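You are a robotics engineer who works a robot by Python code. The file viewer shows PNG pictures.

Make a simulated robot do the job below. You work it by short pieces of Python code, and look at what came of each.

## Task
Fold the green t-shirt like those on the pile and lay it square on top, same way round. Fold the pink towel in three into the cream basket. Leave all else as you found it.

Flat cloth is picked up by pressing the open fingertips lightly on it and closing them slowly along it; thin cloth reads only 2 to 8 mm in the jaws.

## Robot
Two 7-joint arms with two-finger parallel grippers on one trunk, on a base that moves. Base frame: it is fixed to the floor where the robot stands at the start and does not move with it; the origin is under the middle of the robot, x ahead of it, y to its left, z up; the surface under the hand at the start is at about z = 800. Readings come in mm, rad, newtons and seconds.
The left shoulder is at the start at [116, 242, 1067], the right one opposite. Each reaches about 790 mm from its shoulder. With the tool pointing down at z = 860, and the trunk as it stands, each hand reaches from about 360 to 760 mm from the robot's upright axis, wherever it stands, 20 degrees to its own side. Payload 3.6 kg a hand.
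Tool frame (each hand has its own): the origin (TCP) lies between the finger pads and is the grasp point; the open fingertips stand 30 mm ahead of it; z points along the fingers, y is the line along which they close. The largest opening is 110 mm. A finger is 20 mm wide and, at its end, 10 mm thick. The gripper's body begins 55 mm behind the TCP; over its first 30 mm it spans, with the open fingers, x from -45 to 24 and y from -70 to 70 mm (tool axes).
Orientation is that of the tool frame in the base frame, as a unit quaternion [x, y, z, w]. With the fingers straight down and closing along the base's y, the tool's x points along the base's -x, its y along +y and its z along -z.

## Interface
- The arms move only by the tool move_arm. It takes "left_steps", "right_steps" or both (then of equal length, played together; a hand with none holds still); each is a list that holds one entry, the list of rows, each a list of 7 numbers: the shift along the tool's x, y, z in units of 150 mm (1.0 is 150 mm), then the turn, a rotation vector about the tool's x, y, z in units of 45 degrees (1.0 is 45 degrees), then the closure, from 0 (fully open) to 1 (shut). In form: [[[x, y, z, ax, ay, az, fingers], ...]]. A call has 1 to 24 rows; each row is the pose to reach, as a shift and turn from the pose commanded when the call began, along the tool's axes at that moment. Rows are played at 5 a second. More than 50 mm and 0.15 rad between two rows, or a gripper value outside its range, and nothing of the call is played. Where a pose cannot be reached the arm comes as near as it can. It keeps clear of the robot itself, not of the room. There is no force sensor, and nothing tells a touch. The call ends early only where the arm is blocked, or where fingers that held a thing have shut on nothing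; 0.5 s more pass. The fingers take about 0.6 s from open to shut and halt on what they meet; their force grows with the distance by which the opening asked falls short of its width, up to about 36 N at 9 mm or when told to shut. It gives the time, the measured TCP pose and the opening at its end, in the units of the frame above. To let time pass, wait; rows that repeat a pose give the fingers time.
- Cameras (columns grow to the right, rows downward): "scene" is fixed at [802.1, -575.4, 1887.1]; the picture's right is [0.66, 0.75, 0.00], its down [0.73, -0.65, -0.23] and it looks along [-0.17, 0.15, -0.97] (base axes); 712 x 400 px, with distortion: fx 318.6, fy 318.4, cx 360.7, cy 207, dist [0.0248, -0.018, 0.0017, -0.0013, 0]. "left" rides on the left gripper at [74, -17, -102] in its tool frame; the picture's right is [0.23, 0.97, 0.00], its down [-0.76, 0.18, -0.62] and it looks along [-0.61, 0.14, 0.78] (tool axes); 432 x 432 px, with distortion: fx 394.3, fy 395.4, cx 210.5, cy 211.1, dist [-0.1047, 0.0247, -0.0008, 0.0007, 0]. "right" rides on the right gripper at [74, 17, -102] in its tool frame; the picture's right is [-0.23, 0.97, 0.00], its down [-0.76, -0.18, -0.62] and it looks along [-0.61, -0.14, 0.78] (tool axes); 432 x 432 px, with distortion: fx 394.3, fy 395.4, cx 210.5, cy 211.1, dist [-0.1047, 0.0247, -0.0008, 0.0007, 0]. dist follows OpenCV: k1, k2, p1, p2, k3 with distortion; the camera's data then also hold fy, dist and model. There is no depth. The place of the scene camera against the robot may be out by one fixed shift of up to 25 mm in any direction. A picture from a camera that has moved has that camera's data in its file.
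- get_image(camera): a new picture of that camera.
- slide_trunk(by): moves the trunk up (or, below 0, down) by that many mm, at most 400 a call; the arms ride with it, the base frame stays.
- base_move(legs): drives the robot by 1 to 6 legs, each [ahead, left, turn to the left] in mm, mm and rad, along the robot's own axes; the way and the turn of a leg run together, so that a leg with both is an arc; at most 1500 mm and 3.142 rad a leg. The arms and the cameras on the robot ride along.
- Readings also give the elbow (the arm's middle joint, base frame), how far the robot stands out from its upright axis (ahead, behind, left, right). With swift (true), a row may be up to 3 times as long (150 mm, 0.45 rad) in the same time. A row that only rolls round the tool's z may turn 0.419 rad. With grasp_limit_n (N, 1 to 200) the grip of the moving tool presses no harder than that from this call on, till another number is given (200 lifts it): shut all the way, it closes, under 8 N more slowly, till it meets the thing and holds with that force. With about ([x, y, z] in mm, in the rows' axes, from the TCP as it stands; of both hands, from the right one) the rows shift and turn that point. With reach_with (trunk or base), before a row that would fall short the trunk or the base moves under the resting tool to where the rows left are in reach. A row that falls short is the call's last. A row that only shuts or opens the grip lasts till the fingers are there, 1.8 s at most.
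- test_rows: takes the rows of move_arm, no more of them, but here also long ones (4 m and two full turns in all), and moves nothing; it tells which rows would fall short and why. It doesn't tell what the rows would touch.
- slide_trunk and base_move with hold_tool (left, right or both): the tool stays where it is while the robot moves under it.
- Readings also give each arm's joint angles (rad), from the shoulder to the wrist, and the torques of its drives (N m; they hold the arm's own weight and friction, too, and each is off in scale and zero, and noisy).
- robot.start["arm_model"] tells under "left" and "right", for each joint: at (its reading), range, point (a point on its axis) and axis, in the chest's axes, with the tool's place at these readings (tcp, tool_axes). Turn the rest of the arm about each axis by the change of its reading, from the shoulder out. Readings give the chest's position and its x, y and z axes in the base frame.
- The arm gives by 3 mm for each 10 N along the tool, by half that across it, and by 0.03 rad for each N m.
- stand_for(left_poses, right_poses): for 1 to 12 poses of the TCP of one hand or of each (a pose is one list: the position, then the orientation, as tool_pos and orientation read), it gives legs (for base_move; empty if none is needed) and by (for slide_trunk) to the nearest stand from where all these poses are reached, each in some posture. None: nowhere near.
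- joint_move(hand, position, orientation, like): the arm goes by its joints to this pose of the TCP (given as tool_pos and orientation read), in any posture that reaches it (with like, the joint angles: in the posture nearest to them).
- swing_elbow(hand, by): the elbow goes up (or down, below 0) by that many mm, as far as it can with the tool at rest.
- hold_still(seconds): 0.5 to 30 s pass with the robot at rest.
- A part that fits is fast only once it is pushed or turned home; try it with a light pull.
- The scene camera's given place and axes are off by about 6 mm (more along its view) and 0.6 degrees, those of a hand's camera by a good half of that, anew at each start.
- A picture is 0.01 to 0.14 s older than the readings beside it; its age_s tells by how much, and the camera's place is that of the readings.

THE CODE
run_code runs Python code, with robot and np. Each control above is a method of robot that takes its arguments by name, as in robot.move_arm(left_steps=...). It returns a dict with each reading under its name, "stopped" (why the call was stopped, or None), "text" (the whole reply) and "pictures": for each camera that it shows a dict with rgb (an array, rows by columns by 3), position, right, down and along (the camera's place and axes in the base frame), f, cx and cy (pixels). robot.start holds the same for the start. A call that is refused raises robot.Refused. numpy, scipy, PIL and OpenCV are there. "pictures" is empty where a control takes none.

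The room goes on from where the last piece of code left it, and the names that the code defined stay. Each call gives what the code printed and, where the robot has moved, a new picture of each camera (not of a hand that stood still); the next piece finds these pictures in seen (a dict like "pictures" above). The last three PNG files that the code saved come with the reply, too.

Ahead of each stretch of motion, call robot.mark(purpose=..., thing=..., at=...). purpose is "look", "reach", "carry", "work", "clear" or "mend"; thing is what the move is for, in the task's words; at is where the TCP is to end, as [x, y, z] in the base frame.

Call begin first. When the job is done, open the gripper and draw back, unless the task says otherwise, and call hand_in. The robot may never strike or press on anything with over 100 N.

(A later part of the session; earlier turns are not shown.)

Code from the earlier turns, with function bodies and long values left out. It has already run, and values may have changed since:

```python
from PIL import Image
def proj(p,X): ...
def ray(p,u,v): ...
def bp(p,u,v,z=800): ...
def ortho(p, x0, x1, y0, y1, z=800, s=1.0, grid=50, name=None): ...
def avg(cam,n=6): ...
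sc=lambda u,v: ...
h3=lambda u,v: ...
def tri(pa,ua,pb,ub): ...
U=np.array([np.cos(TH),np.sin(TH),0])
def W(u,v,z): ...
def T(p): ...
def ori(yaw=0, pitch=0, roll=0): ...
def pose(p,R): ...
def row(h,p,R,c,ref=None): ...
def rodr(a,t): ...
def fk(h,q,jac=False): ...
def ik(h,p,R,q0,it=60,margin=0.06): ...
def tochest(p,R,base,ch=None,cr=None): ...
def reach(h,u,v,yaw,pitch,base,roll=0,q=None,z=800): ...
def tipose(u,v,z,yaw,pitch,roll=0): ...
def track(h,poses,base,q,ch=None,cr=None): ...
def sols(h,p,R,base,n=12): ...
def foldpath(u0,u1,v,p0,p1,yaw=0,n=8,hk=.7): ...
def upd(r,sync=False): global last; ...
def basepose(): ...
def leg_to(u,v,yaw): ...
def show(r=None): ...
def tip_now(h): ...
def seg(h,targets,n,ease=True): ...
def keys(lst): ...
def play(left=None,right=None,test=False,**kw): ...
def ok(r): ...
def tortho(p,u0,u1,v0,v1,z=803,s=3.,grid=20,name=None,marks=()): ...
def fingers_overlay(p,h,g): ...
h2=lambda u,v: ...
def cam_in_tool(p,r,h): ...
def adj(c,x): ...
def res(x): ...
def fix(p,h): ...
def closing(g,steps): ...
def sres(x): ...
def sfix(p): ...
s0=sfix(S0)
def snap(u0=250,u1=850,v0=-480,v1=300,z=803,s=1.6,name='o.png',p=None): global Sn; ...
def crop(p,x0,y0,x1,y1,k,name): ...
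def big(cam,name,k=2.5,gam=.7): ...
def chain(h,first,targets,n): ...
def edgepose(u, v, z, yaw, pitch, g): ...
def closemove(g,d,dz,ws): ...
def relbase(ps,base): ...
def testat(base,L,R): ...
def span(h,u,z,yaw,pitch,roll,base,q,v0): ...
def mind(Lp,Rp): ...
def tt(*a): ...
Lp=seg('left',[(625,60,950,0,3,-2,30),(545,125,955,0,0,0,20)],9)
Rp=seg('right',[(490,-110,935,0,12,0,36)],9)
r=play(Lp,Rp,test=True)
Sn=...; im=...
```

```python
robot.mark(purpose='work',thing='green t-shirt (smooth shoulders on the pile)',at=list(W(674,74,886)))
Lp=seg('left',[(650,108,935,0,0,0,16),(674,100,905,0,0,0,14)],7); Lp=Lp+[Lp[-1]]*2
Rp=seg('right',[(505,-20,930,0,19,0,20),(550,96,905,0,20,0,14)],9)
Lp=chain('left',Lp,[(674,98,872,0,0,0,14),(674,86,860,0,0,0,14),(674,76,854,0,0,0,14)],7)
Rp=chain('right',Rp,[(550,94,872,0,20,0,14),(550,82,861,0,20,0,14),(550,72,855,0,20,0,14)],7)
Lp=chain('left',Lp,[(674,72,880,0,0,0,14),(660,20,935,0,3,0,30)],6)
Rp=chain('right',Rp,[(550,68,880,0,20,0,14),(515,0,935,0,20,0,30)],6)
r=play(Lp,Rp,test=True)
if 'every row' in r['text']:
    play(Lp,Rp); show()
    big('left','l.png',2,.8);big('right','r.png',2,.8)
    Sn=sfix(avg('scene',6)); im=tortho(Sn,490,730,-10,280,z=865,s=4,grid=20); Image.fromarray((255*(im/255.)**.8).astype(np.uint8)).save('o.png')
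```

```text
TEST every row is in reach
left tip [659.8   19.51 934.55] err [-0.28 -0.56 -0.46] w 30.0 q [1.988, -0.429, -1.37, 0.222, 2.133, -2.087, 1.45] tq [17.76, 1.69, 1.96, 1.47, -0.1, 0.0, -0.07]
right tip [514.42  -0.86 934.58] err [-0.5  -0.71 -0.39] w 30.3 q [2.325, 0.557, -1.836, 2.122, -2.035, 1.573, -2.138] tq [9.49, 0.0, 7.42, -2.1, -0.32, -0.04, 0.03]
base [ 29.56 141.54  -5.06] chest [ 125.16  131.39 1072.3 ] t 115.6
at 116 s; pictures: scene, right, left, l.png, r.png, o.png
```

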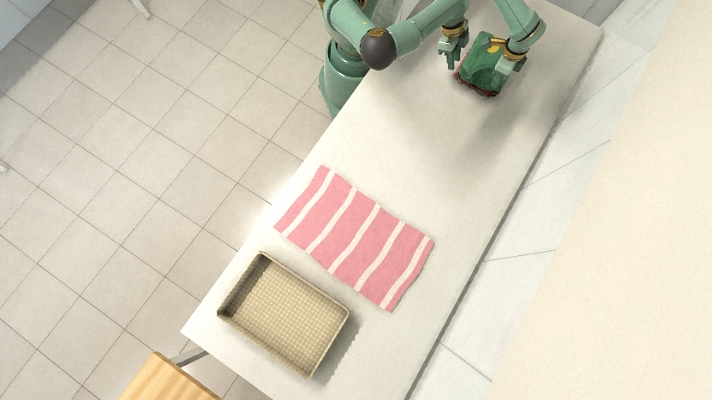

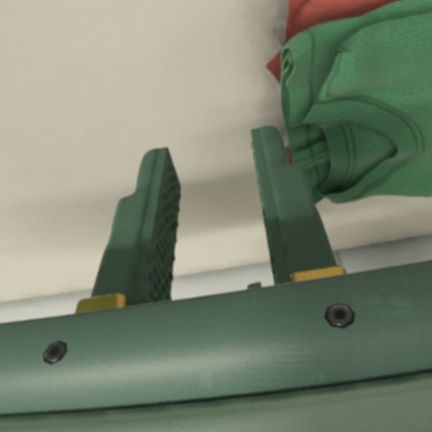

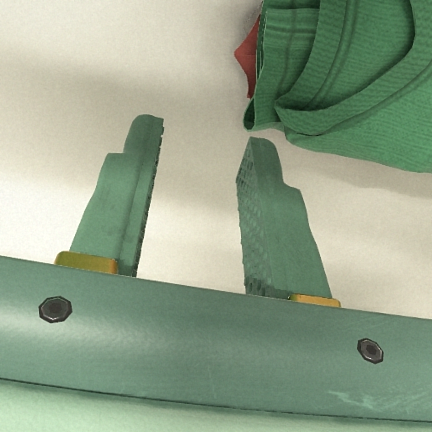

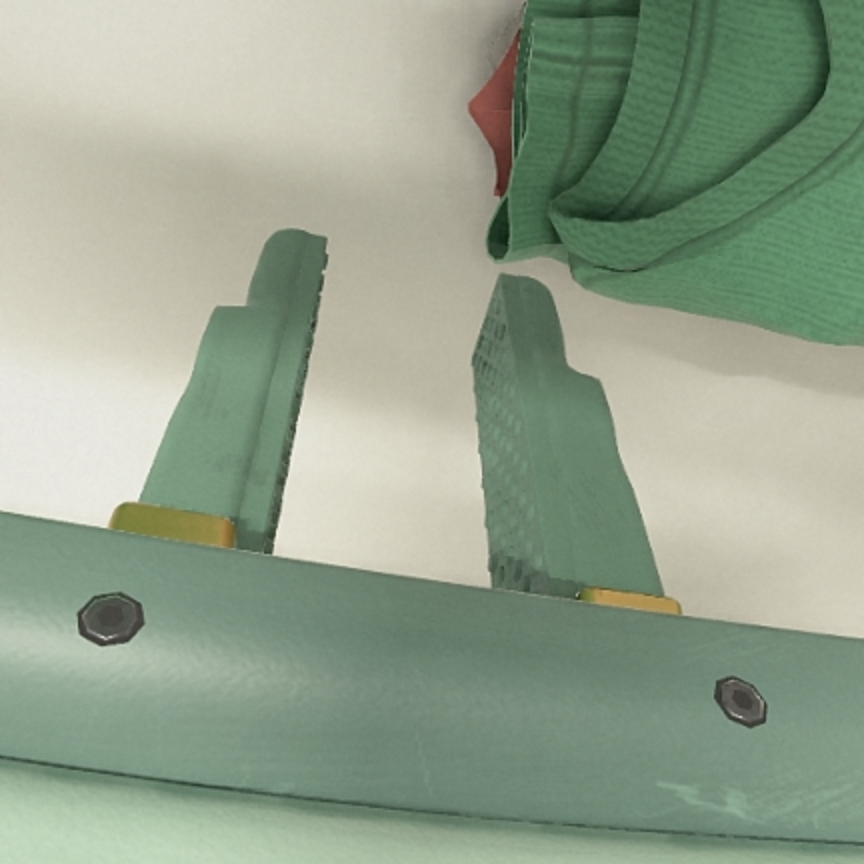

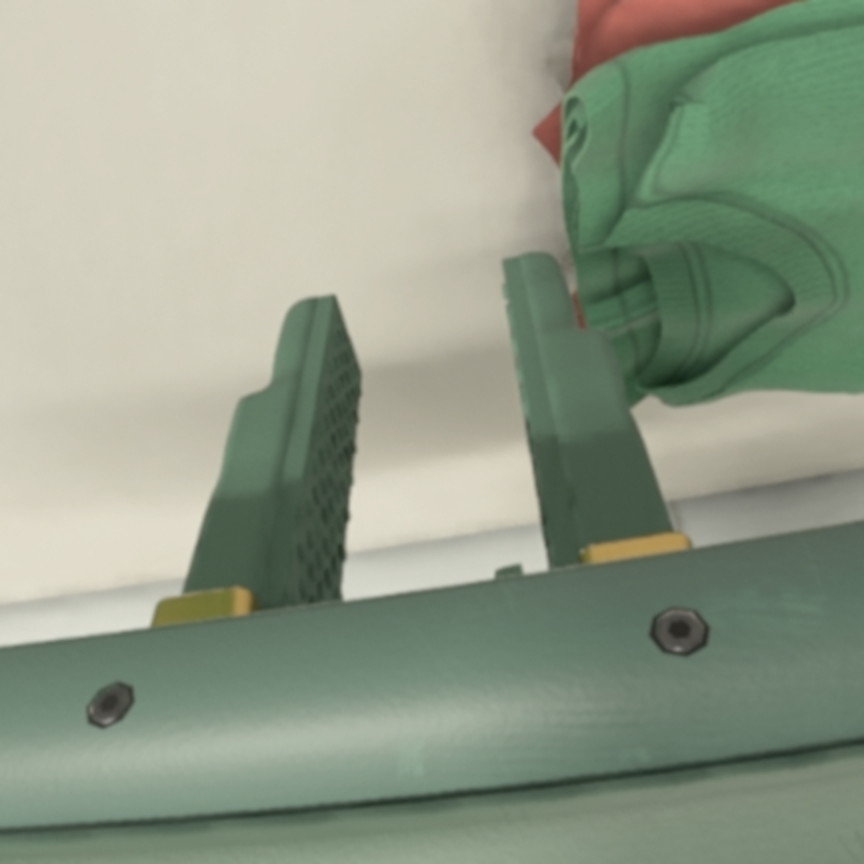

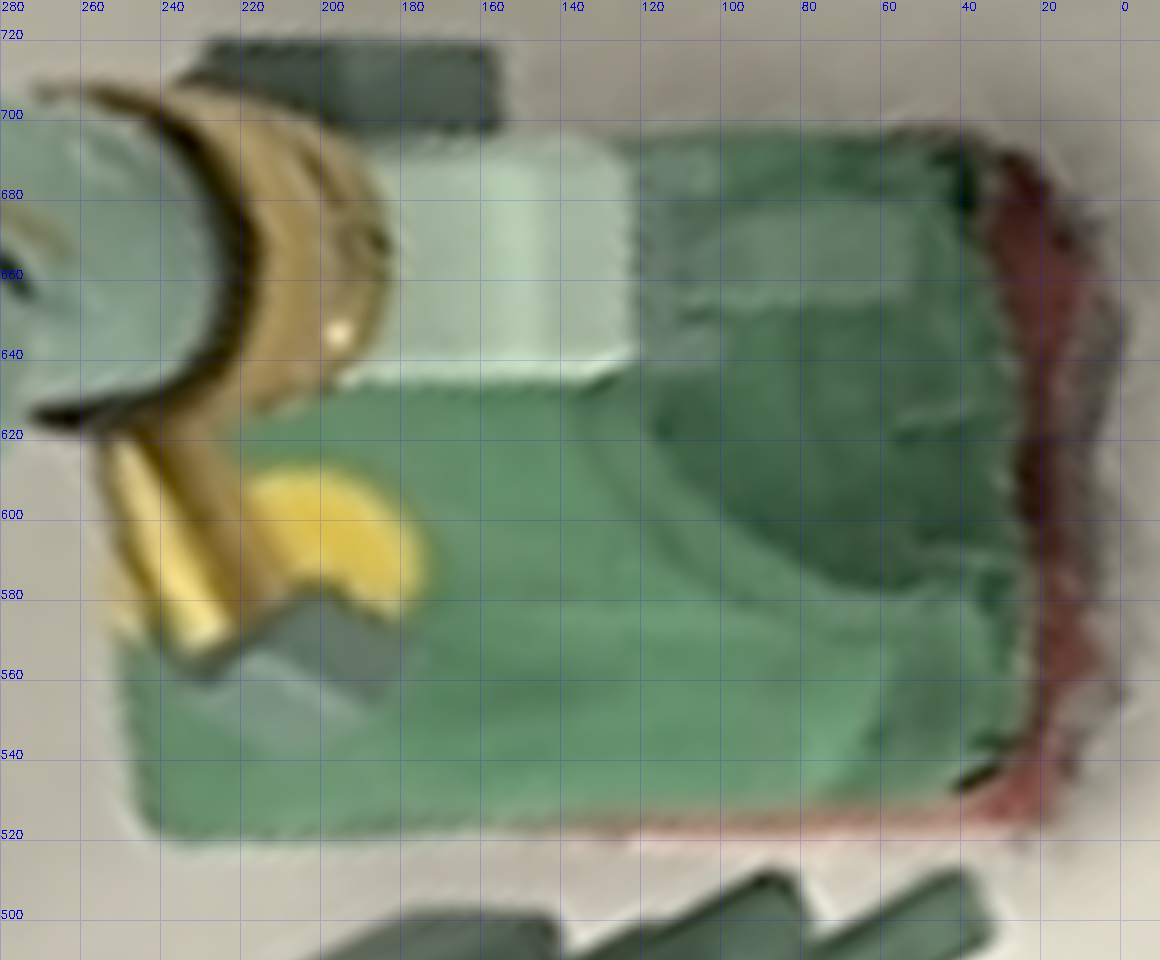

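```python
Sn=sfix(avg('scene',8))
tortho(Sn,200,850,-1200,-450,z=803,s=1.8,grid=50,name='o.png')
crop(Sn,205,240,365,390,8,'s.png')
t6=lambda u,v:(260+(u+.5)/6-.5,150+(v+.5)/6-.5)
for n,p in dict(nl=(372,88),nr=(79,461),fr=(789,976),fl=(1049,556)).items(): print(n,T(bp(s0,*t6(*p),803)))
print(T(Sn['position']))
```

```text
nl [ 291.9  -510.55  803.  ]
nr [ 276.98 -789.74  803.  ]
fr [ 768.43 -813.05  803.  ]
fl [ 776.09 -538.53  803.  ]
[ 629.88 -782.38 1893.79]
at 116 s; pictures: o.png, s.png
```

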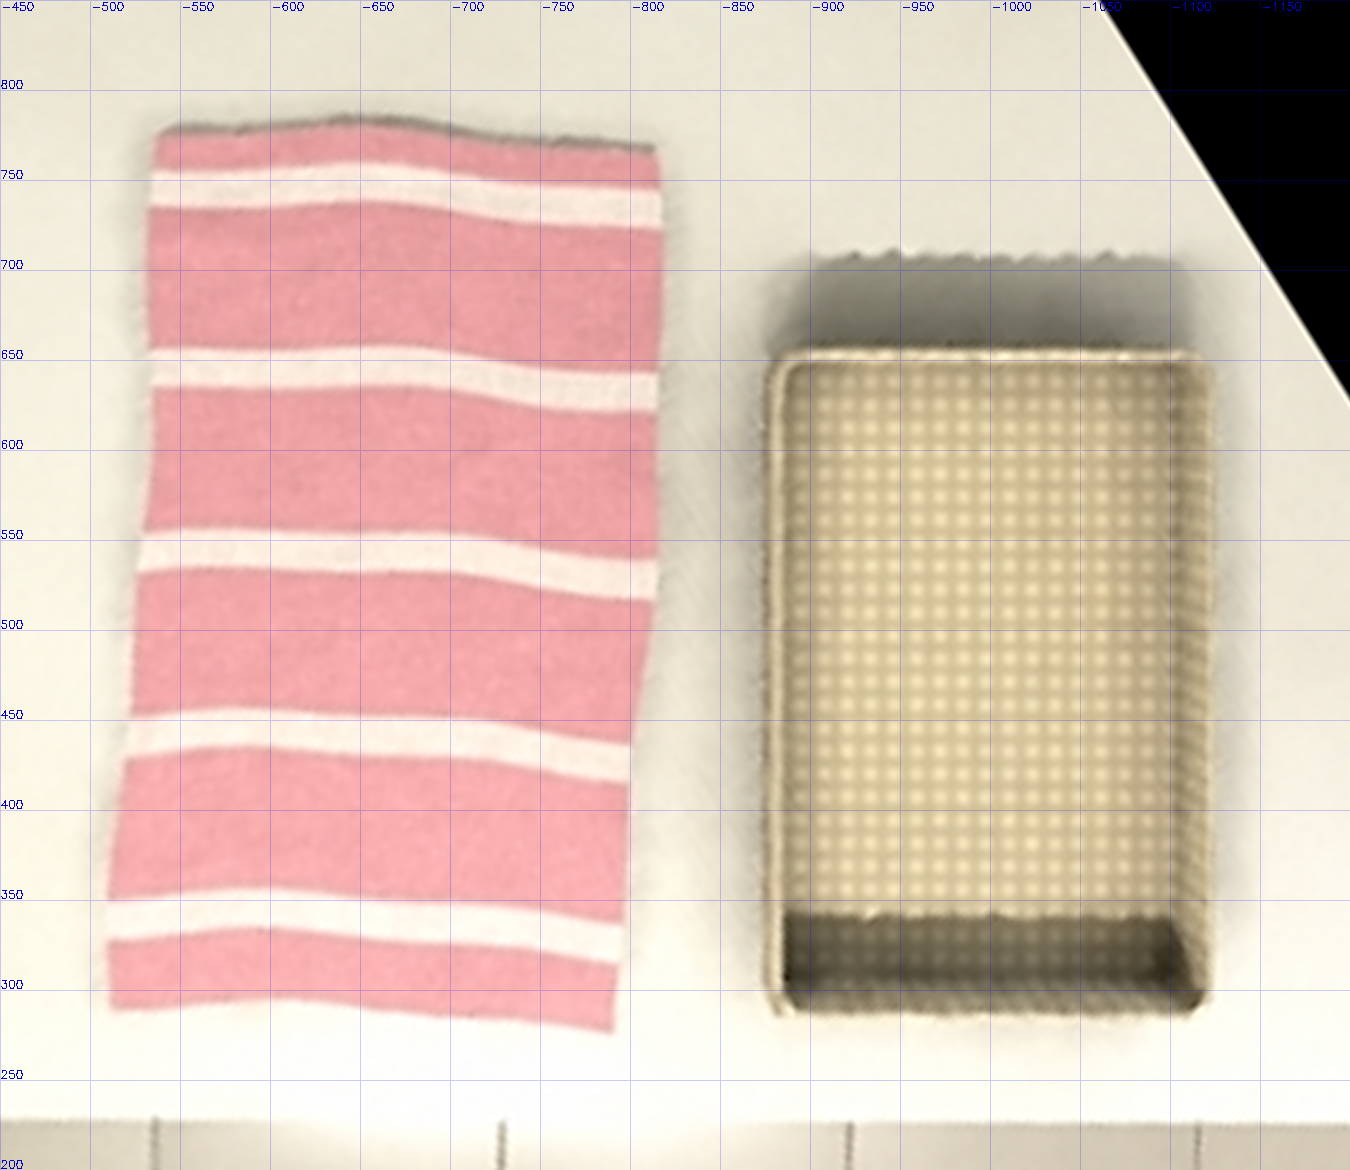

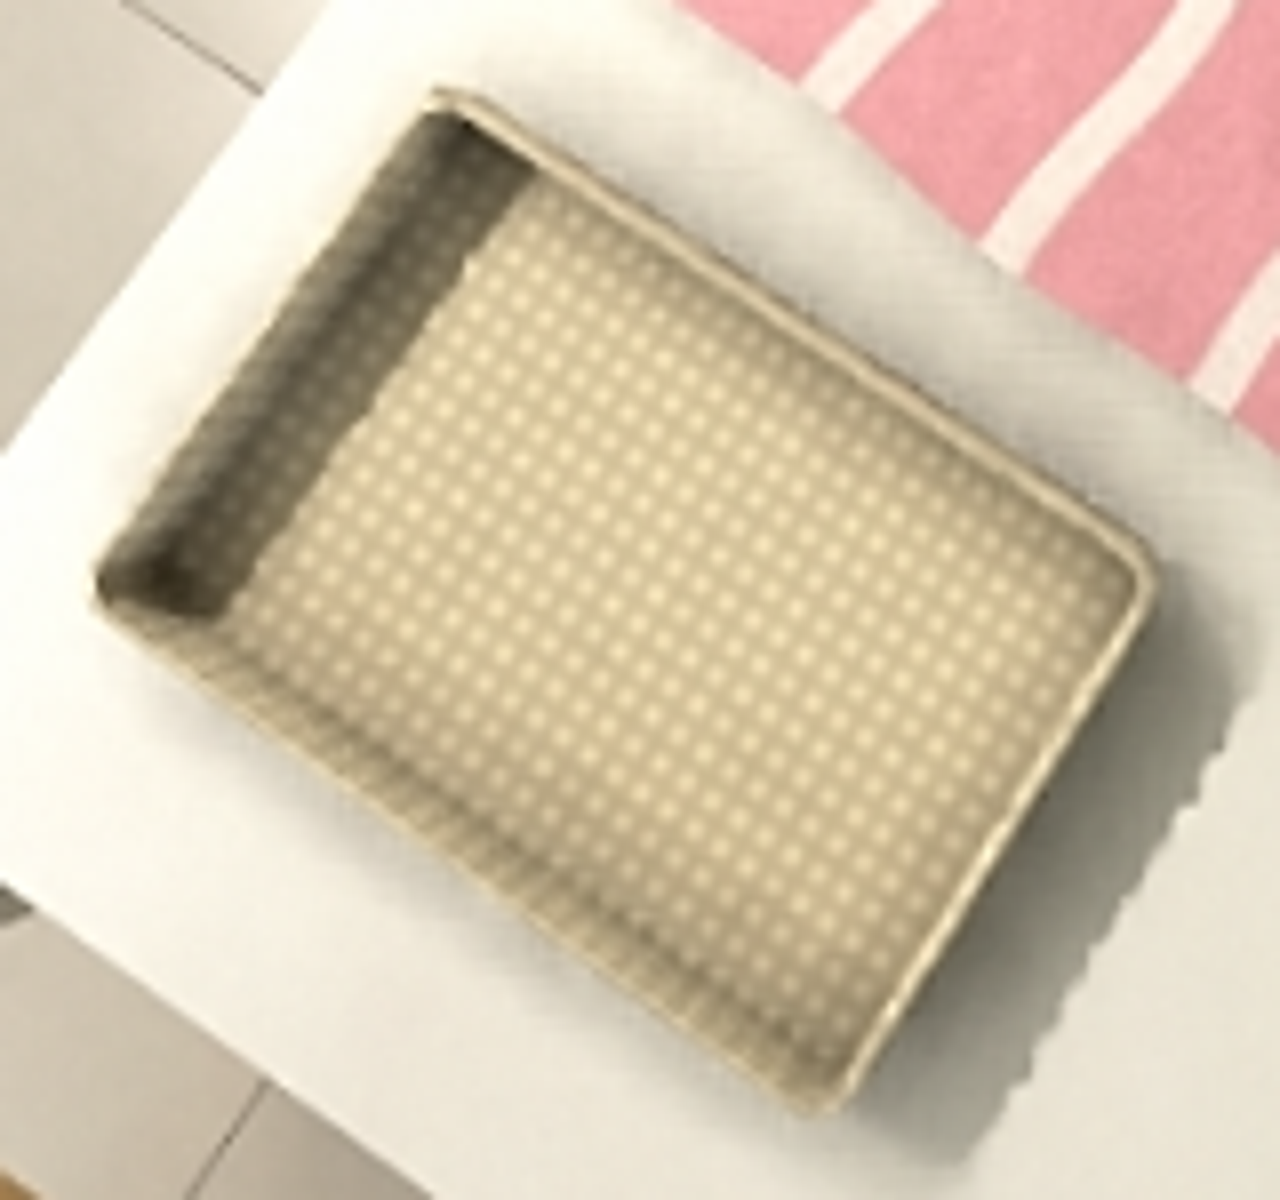

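```python
for z in (0,450,750,900): print(z,'wood corner',T(bp(Sn,153,352,z)),T(bp(Sn,218,399,z)),'leg',T(bp(Sn,172,360,z)),T(bp(Sn,203,351,z)))
print('table corner',T(bp(Sn,181,331,800)))
crop(Sn,100,290,260,400,6,'s.png')
for b in [(-85,-660,-3),(-100,-660,-3)]:
    testat(b,[(315,-531,870,-45,0,0,44),(315,-531,870,-93,0,0,44),(318,-531,803,-93,0,0,44),(338,-530,940,-93,0,0,0),(502,-550,826,-93,0,0,0),(580,-554,826,-93,0,0,0)],
             [(300,-770,870,-45,0,0,44),(300,-770,870,-93,0,0,44),(304,-770,803,-93,0,0,44),(324,-769,940,-93,0,0,0),(492,-790,826,-93,0,0,0),(570,-794,826,-93,0,0,0)])
```

```text
0 wood corner [ -123.86 -1703.52     0.  ] [  319.17 -1697.84     0.  ] leg [  -10.27 -1679.83     0.  ] [  103.   -1555.69     0.  ]
450 wood corner [   55.24 -1484.64   450.  ] [  393.   -1480.31   450.  ] leg [  141.84 -1466.58   450.  ] [  228.2  -1371.94   450.  ]
750 wood corner [  174.64 -1338.72   750.  ] [  442.22 -1335.29   750.  ] leg [  243.25 -1324.42   750.  ] [  311.66 -1249.44   750.  ]
900 wood corner [  234.34 -1265.76   900.  ] [  466.83 -1262.78   900.  ] leg [  293.95 -1253.33   900.  ] [  353.39 -1188.18   900.  ]
table corner [  228.72 -1219.7    800.  ]
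(-85, -660, -3) TEST every row is in reach
(-100, -660, -3) TEST every row is in reach
at 116 s; pictures: scene, s.png
```

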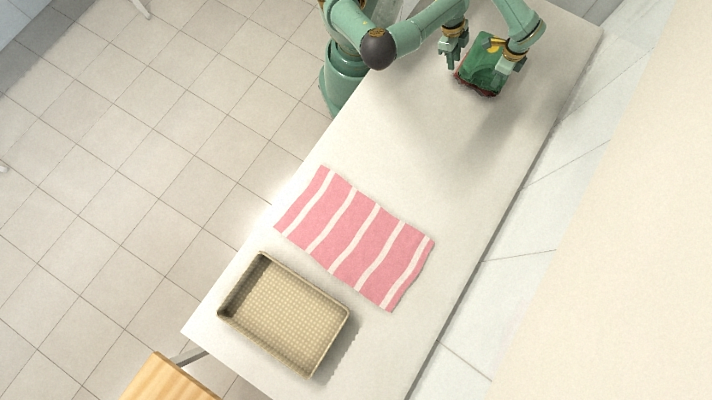

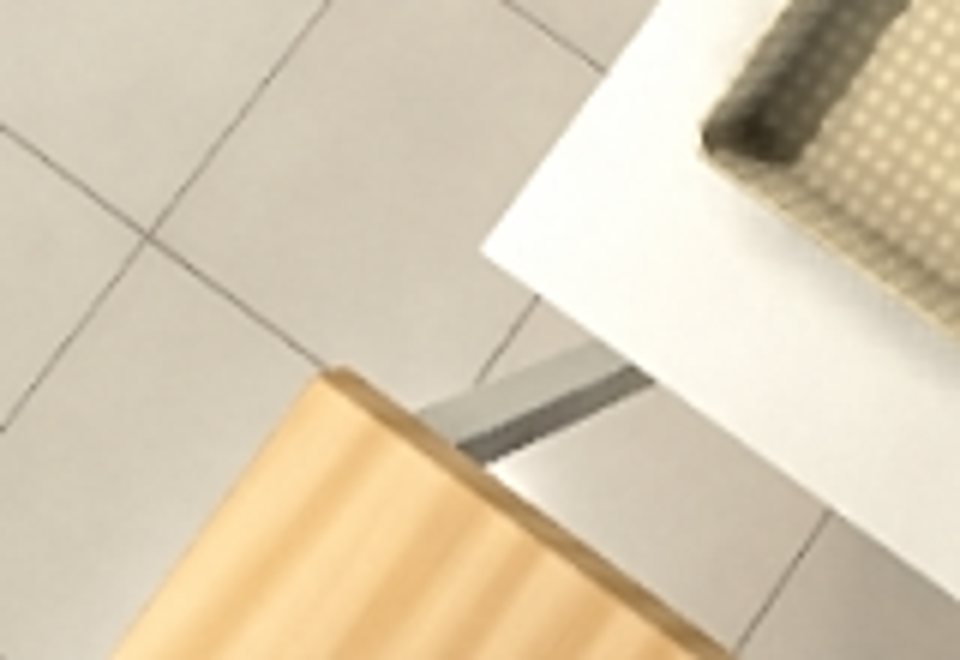

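```python
robot.mark(purpose='reach',thing='pink towel (near corners)',at=list(W(318,-531,833)))
upd(robot.base_move(legs=[leg_to(-90,-660,-3)]),True); show()
snap(u0=400,u1=800,v0=-50,v1=350,z=860,s=3,name='p.png')
Lp=seg('left',[(470,-600,915,-40,0,0,40),(322,-520,872,-93,0,0,44)],15)
Rp=seg('right',[(350,-785,915,-40,8,0,40),(308,-760,872,-93,0,0,44)],15)
mind(Lp,Rp); r=play(Lp,Rp,test=True)
```

```text
left tip [ 543.35 -746.23  934.64] err [0. 0. 0.] w 30.0 q [1.991, -0.412, -1.41, 0.258, 2.176, -2.084, 1.468] tq [18.04, 1.6, 2.45, 1.18, -0.06, 0.05, -0.09]
right tip [ 398.77 -772.31  934.97] err [0. 0. 0.] w 30.3 q [2.328, 0.559, -1.834, 2.122, -2.033, 1.574, -2.14] tq [9.84, -0.14, 7.25, -2.2, -0.27, -0.03, 0.04]
base [ -92.91 -648.72   -3.11] chest [   5.27 -653.88 1071.6 ] t 120.6
min tip gap 159.01787357589478 [159, 166, 176, 189, 203, 215, 221, 225, 229, 233, 236, 239, 240, 240, 240]
TEST every row is in reach
at 121 s; pictures: scene, right, left, p.png
```

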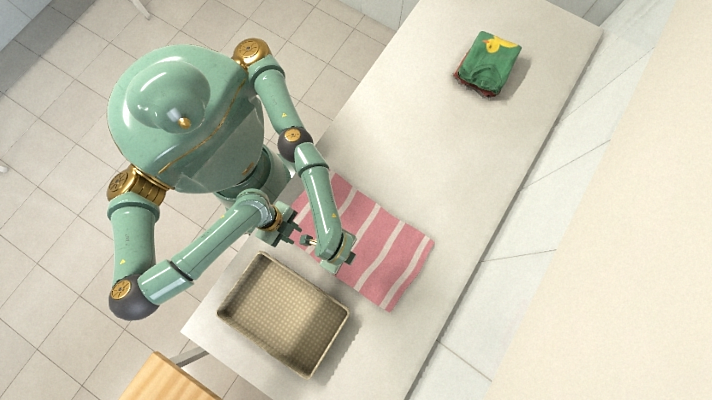

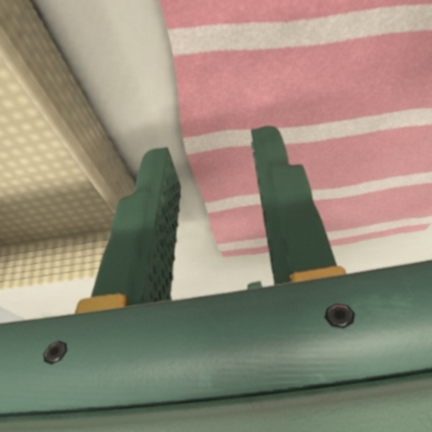

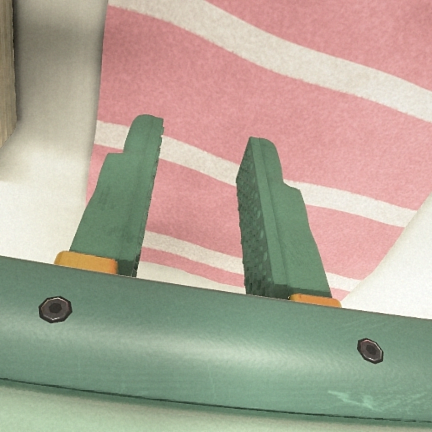

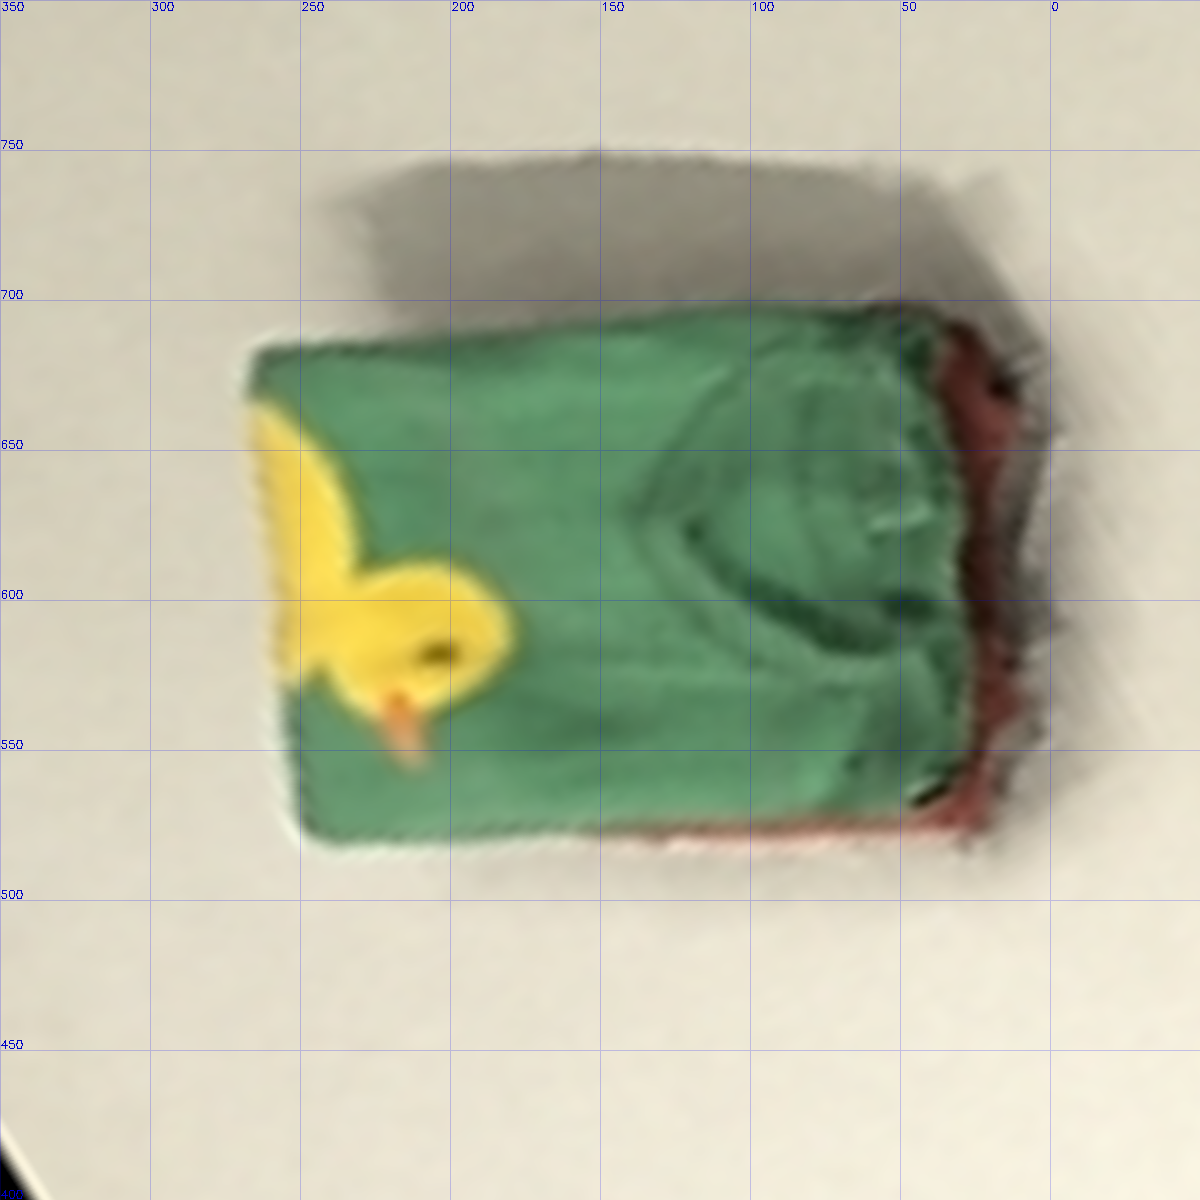

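```python
play(Lp,Rp); show()
l11=fix(avg('left',2),'left');r11=fix(avg('right',2),'right')
a=tortho(l11,240,400,-630,-470,z=803,s=4);b=tortho(r11,230,390,-870,-710,z=803,s=4)
Image.fromarray(np.hstack([a,b])).save('h.png')
```

```text
left tip [ 322.24 -520.25  871.1 ] err [-0.01 -0.2  -0.9 ] w 43.2 q [1.56, 0.71, -1.166, 2.285, 2.44, -2.389, 0.857] tq [12.74, 0.38, 6.29, 0.8, -0.01, -0.02, -0.06]
right tip [ 307.9  -760.46  871.9 ] err [-0.13 -0.63 -0.1 ] w 43.5 q [2.03, 0.546, -1.67, 2.192, -1.995, 1.775, -0.489] tq [10.22, 0.38, 7.48, -0.46, 0.02, -0.07, 0.03]
base [ -92.88 -648.62   -3.11] chest [   5.23 -654.39 1071.4 ] t 124.0
at 124 s; pictures: scene, right, left, h.png
```

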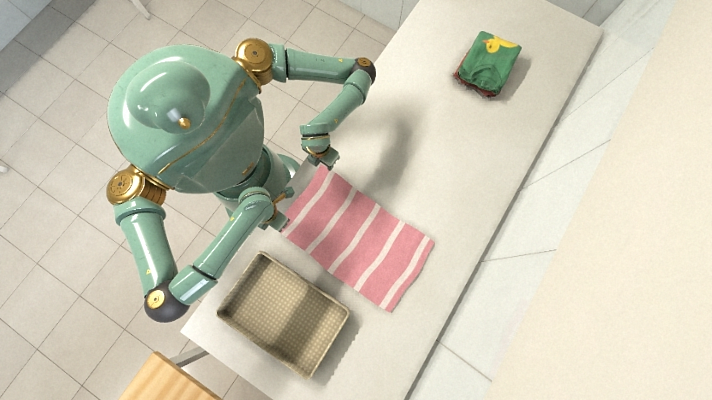

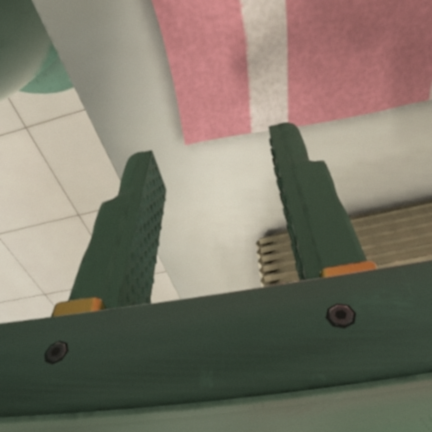

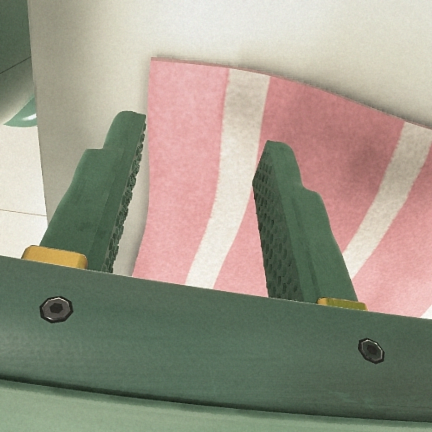

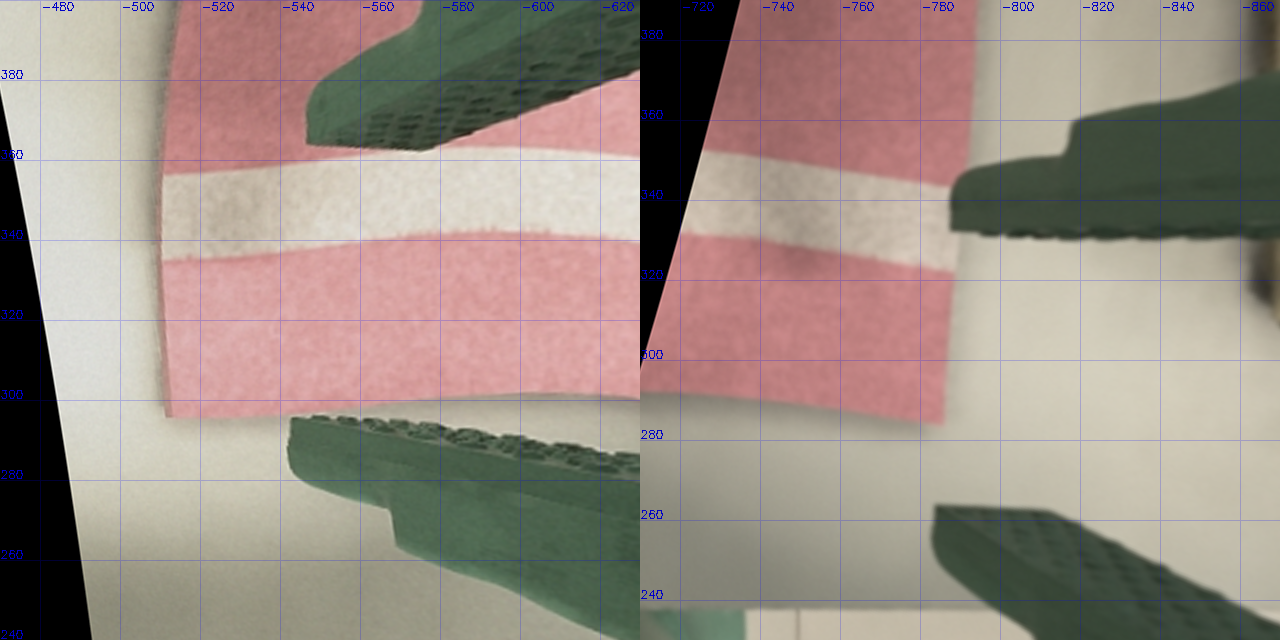

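```python
gl=[323,-535,800.5,-93,0,0,42]; gr=[312.5,-764,799.5,-93,0,0,42]
play(seg('left',[gl],6),seg('right',[gr],6)); show()
```

```text
left tip [ 323.34 -534.82  803.8 ] err [-0.01  0.15  3.3 ] w 40.2 q [1.326, 0.651, -1.169, 2.251, 2.178, -2.388, 0.805] tq [9.22, 1.08, 3.71, 1.75, 0.09, 0.27, -0.08]
right tip [ 312.15 -763.89  800.2 ] err [-0.5   0.01  0.7 ] w 40.5 q [1.892, 0.541, -1.785, 2.173, -2.149, 1.662, -0.44] tq [8.87, 0.31, 6.36, 0.92, 0.05, 0.23, 0.11]
base [ -92.88 -648.62   -3.11] chest [   4.1  -653.96 1071.8 ] t 125.7
at 126 s; pictures: scene, right, left
```

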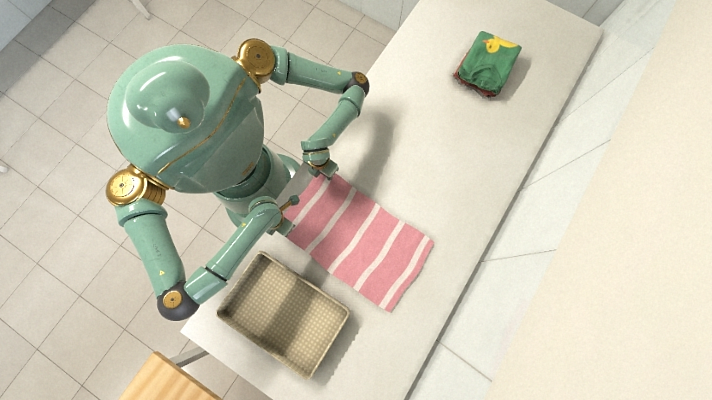

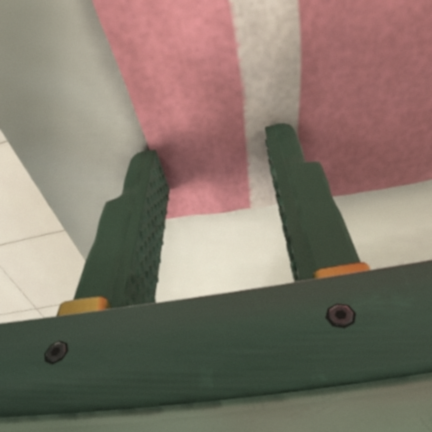

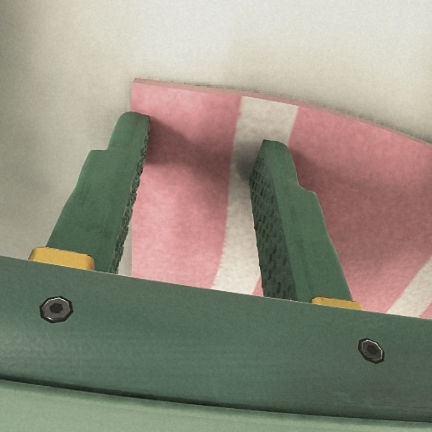

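```python
ws=[41,35,29,23,17,10,0,0]
play(closemove(gl,(17,-1),0,ws),closemove(gr,(17,-1),-2.7,ws)); show()
```

```text
left tip [ 338.85 -536.69  804.  ] err [-1.24 -0.46  3.5 ] w 4.2 q [1.325, 0.637, -1.147, 2.185, 2.176, -2.384, 0.74] tq [10.65, 1.42, 3.96, 1.15, -0.59, -0.36, -0.03]
right tip [ 328.21 -765.    800.1 ] err [-1.47 -0.05  3.3 ] w 4.5 q [1.895, 0.536, -1.789, 2.114, -2.133, 1.653, -0.494] tq [8.19, 0.37, 5.11, -0.44, -0.64, -0.23, 0.08]
base [ -92.91 -648.72   -3.11] chest [   3.65 -654.46 1071.8 ] t 127.8
at 128 s; pictures: scene, right, left
```

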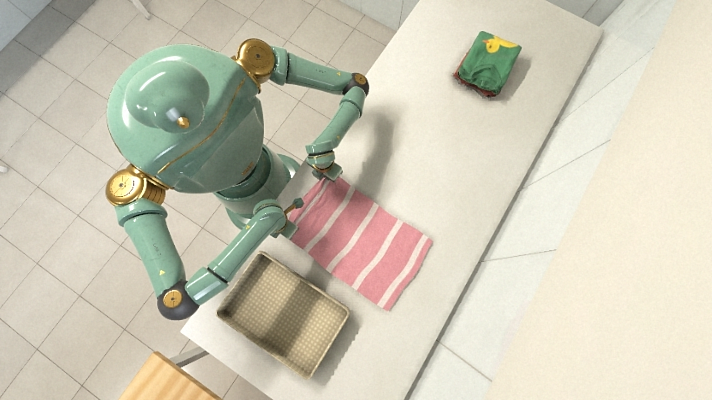

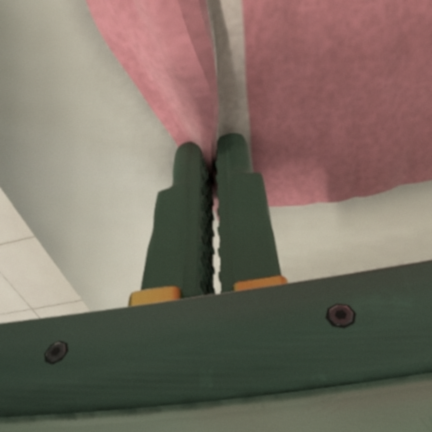

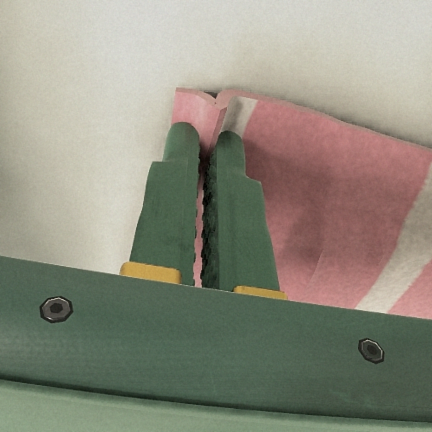

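```python
robot.mark(purpose='work',thing='pink towel (fold near third in)',at=list(W(505,-550,856)))
Lp=seg('left',[(338,-535,880,-93,0,0,0),(345,-534,945,-93,0,0,0),(385,-538,935,-93,0,0,0)],11)
Rp=seg('right',[(328,-764,880,-93,0,0,0),(335,-764,945,-93,0,0,0),(375,-768,935,-93,0,0,0)],11)
r=play(Lp,Rp,test=True)
if 'every row' in r['text']:
    play(Lp,Rp); show(); snap(200,850,-950,-400,s=1.8)
```

```text
TEST every row is in reach
left tip [ 384.63 -537.87  935.5 ] err [-0.38  0.05  0.5 ] w 4.2 q [1.834, 0.62, -1.267, 1.974, 2.559, -2.351, 0.67] tq [13.81, 0.63, 7.62, 0.07, -0.25, -0.01, -0.02]
right tip [ 374.74 -767.77  934.9 ] err [-0.3   0.28 -0.1 ] w 4.2 q [2.164, 0.515, -1.667, 1.904, -1.881, 1.871, -0.798] tq [10.84, 0.92, 8.0, -1.23, -0.12, 0.01, 0.14]
base [ -92.91 -648.72   -3.11] chest [   4.43 -654.27 1072.7 ] t 130.5
at 131 s; pictures: scene, right, left, o.png
```

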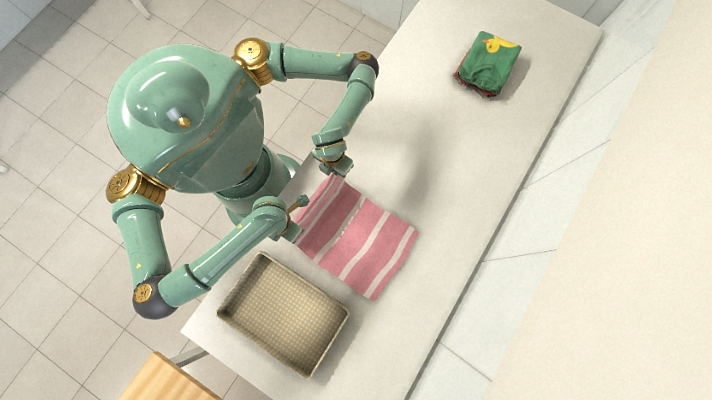

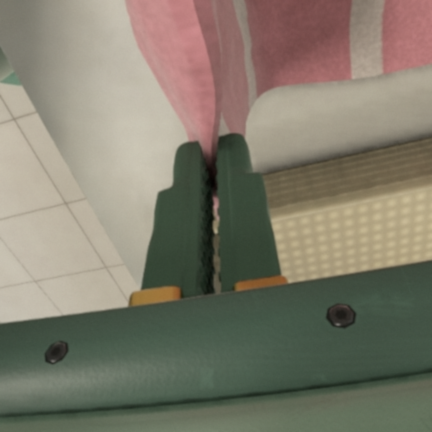

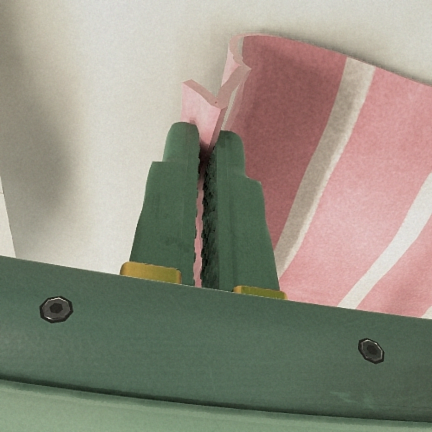

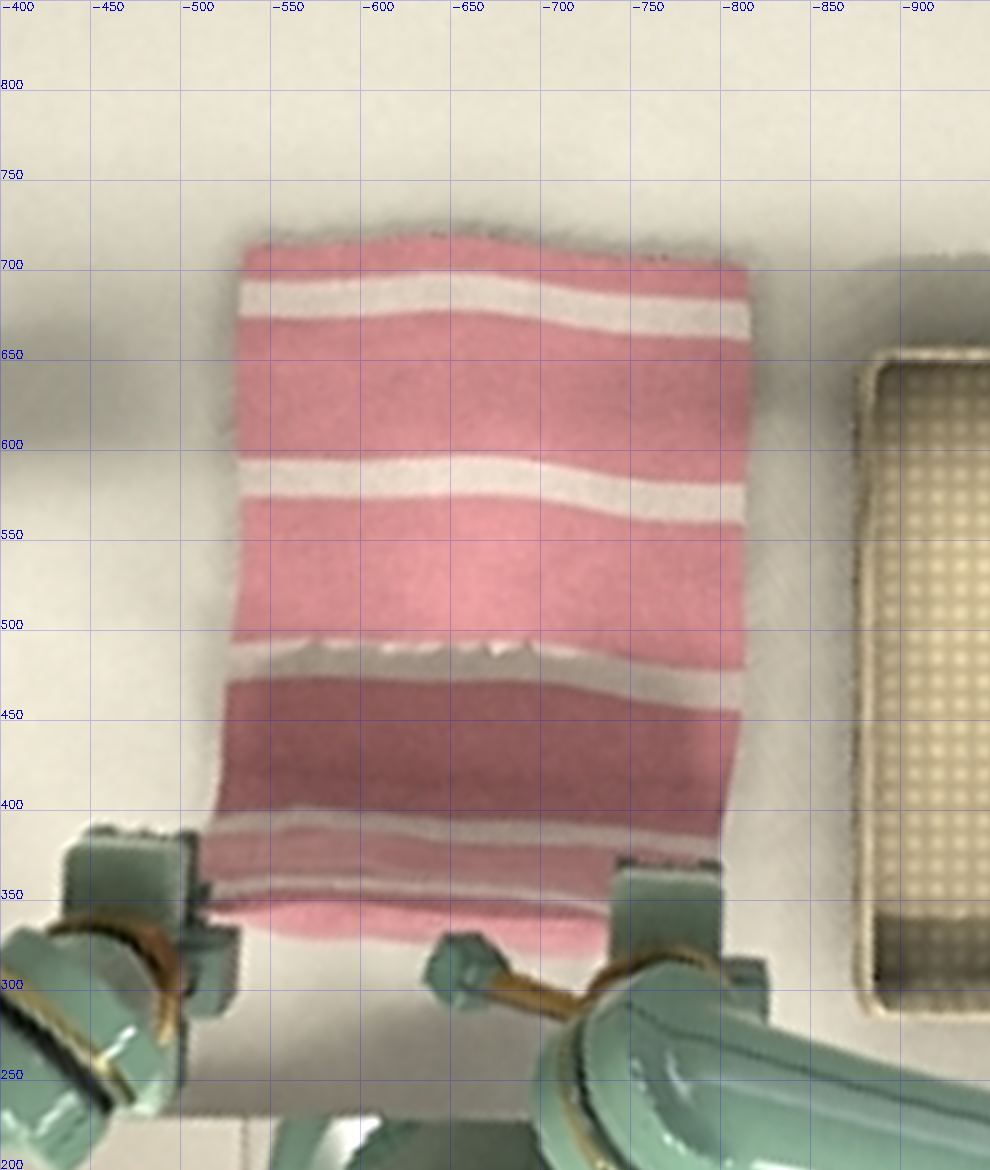

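```python
Lp=seg('left',[(440,-548,888,-93,0,4,0),(503,-558,826,-93,0,10,0)],9)
Rp=seg('right',[(430,-779,888,-93,0,4,0),(492,-789,824,-93,0,10,0)],9)
print(ori(-93,0,10).apply([0,0,1])@U)
Lp=seg('left',[(440,-548,888,-93,0,-4,0),(503,-558,826,-93,0,-12,0)],9)
Rp=seg('right',[(430,-779,888,-93,0,-4,0),(492,-789,824,-93,0,-12,0)],9)
r=play(Lp,Rp,test=True)
if 'every row' in r['text']:
    play(Lp,Rp); show(); snap(200,850,-950,-400,s=1.8)
```

```text
0.17341019887450623
TEST every row is in reach
left tip [ 503.29 -558.61  825.95] err [ 0.26 -0.56 -0.04] w 4.2 q [1.576, 0.29, -1.161, 1.169, 2.304, -2.454, 0.208] tq [18.9, -0.44, 6.55, 2.57, 0.18, -0.03, -0.1]
right tip [ 491.73 -789.25  823.91] err [-0.46 -0.16 -0.04] w 4.2 q [1.937, 0.279, -1.841, 1.147, -1.82, 1.847, -1.333] tq [14.4, 0.54, 7.05, -0.73, 0.21, 0.42, 0.09]
base [ -92.91 -648.72   -3.11] chest [   4.97 -654.21 1071.8 ] t 133.9
at 134 s; pictures: scene, right, left, o.png
```

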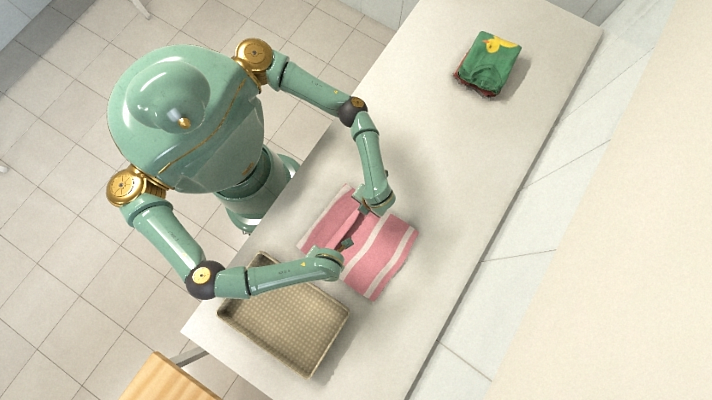

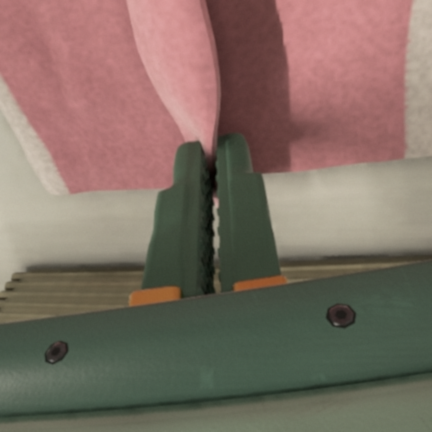

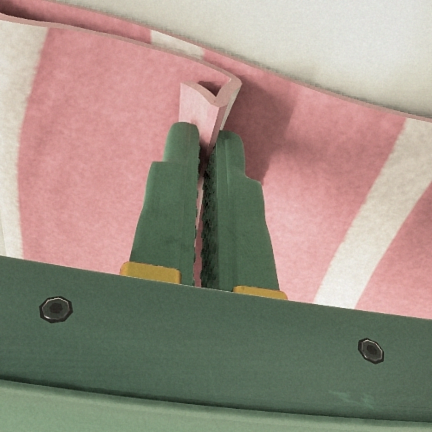

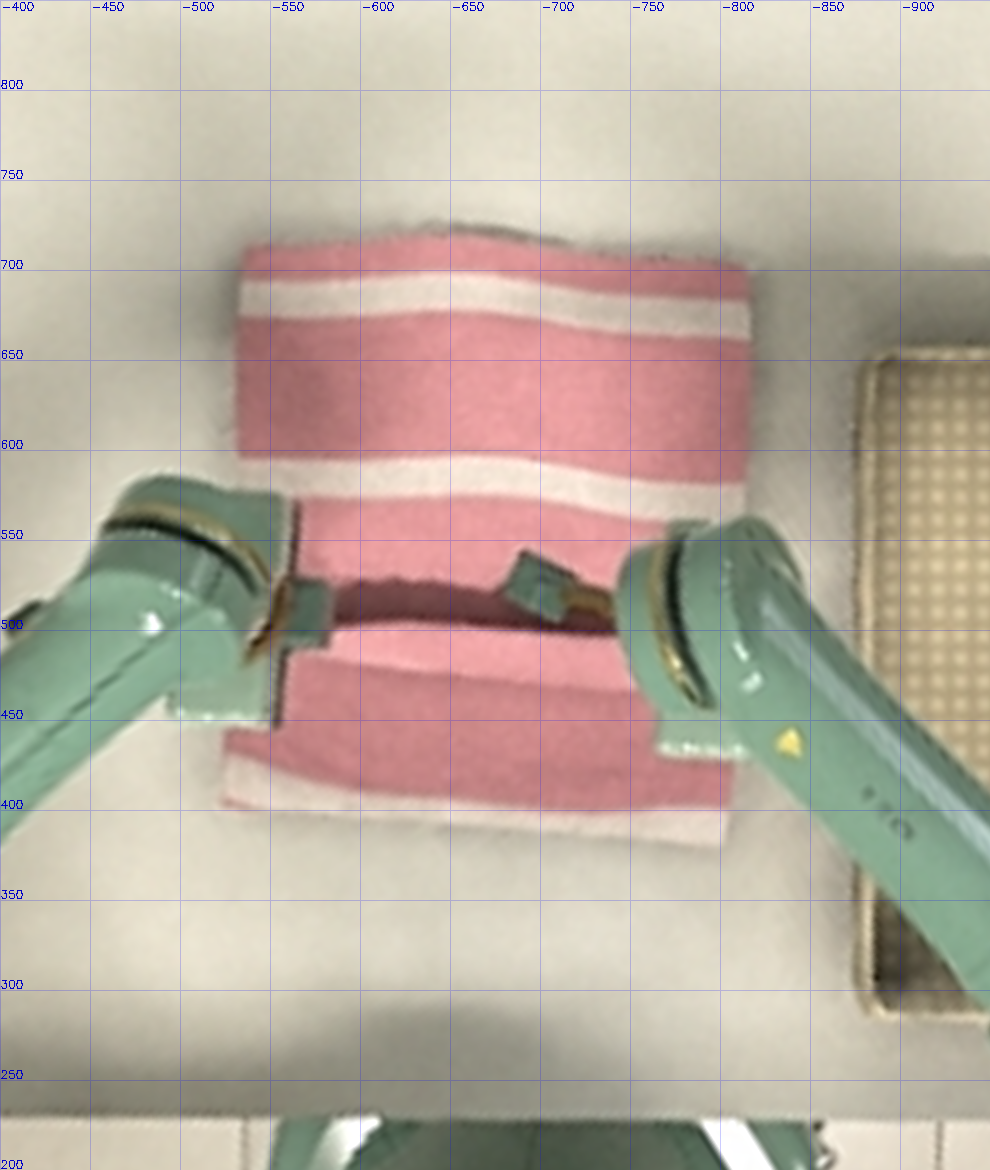

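```python
robot.mark(purpose='clear',thing='pink towel',at=list(W(590,-558,900)))
Lp=keys([(505,-558,821,-93,0,-11,0),(506,-558,819,-93,0,-8,20),(509,-558,817,-93,0,-5,42)])
Rp=keys([(499,-790,819,-93,0,-11,0),(501,-790,817,-93,0,-8,20),(504,-790,815,-93,0,-5,42)])
Lp=chain('left',Lp,[(540,-559,815,-93,0,2,36),(575,-560,816,-93,0,6,26),(600,-552,868,-93,0,2,42)],10)
Rp=chain('right',Rp,[(534,-791,812,-93,0,2,36),(568,-792,813,-93,0,6,26),(590,-782,868,-93,0,2,42)],10)
r=play(Lp,Rp,test=True)
if 'every row' in r['text']:
    play(Lp,Rp); show(); snap(200,850,-950,-400,s=1.8)
```

```text
TEST every row is in reach
left tip [ 600.26 -552.18  868.03] err [ 0.07 -0.16  0.02] w 42.6 q [1.637, 0.134, -0.923, 0.845, 1.81, -2.311, -0.176] tq [19.44, -0.65, 4.45, 3.69, -0.15, 0.02, -0.07]
right tip [ 589.6  -782.08  868.02] err [-0.44 -0.17  0.02] w 42.3 q [1.972, 0.082, -1.833, 0.721, -1.866, 1.775, -1.51] tq [14.74, 0.81, 5.28, -1.48, 0.01, 0.0, 0.16]
base [ -92.91 -648.72   -3.11] chest [   5.06 -654.24 1072.  ] t 137.4
at 137 s; pictures: scene, right, left, o.png
```

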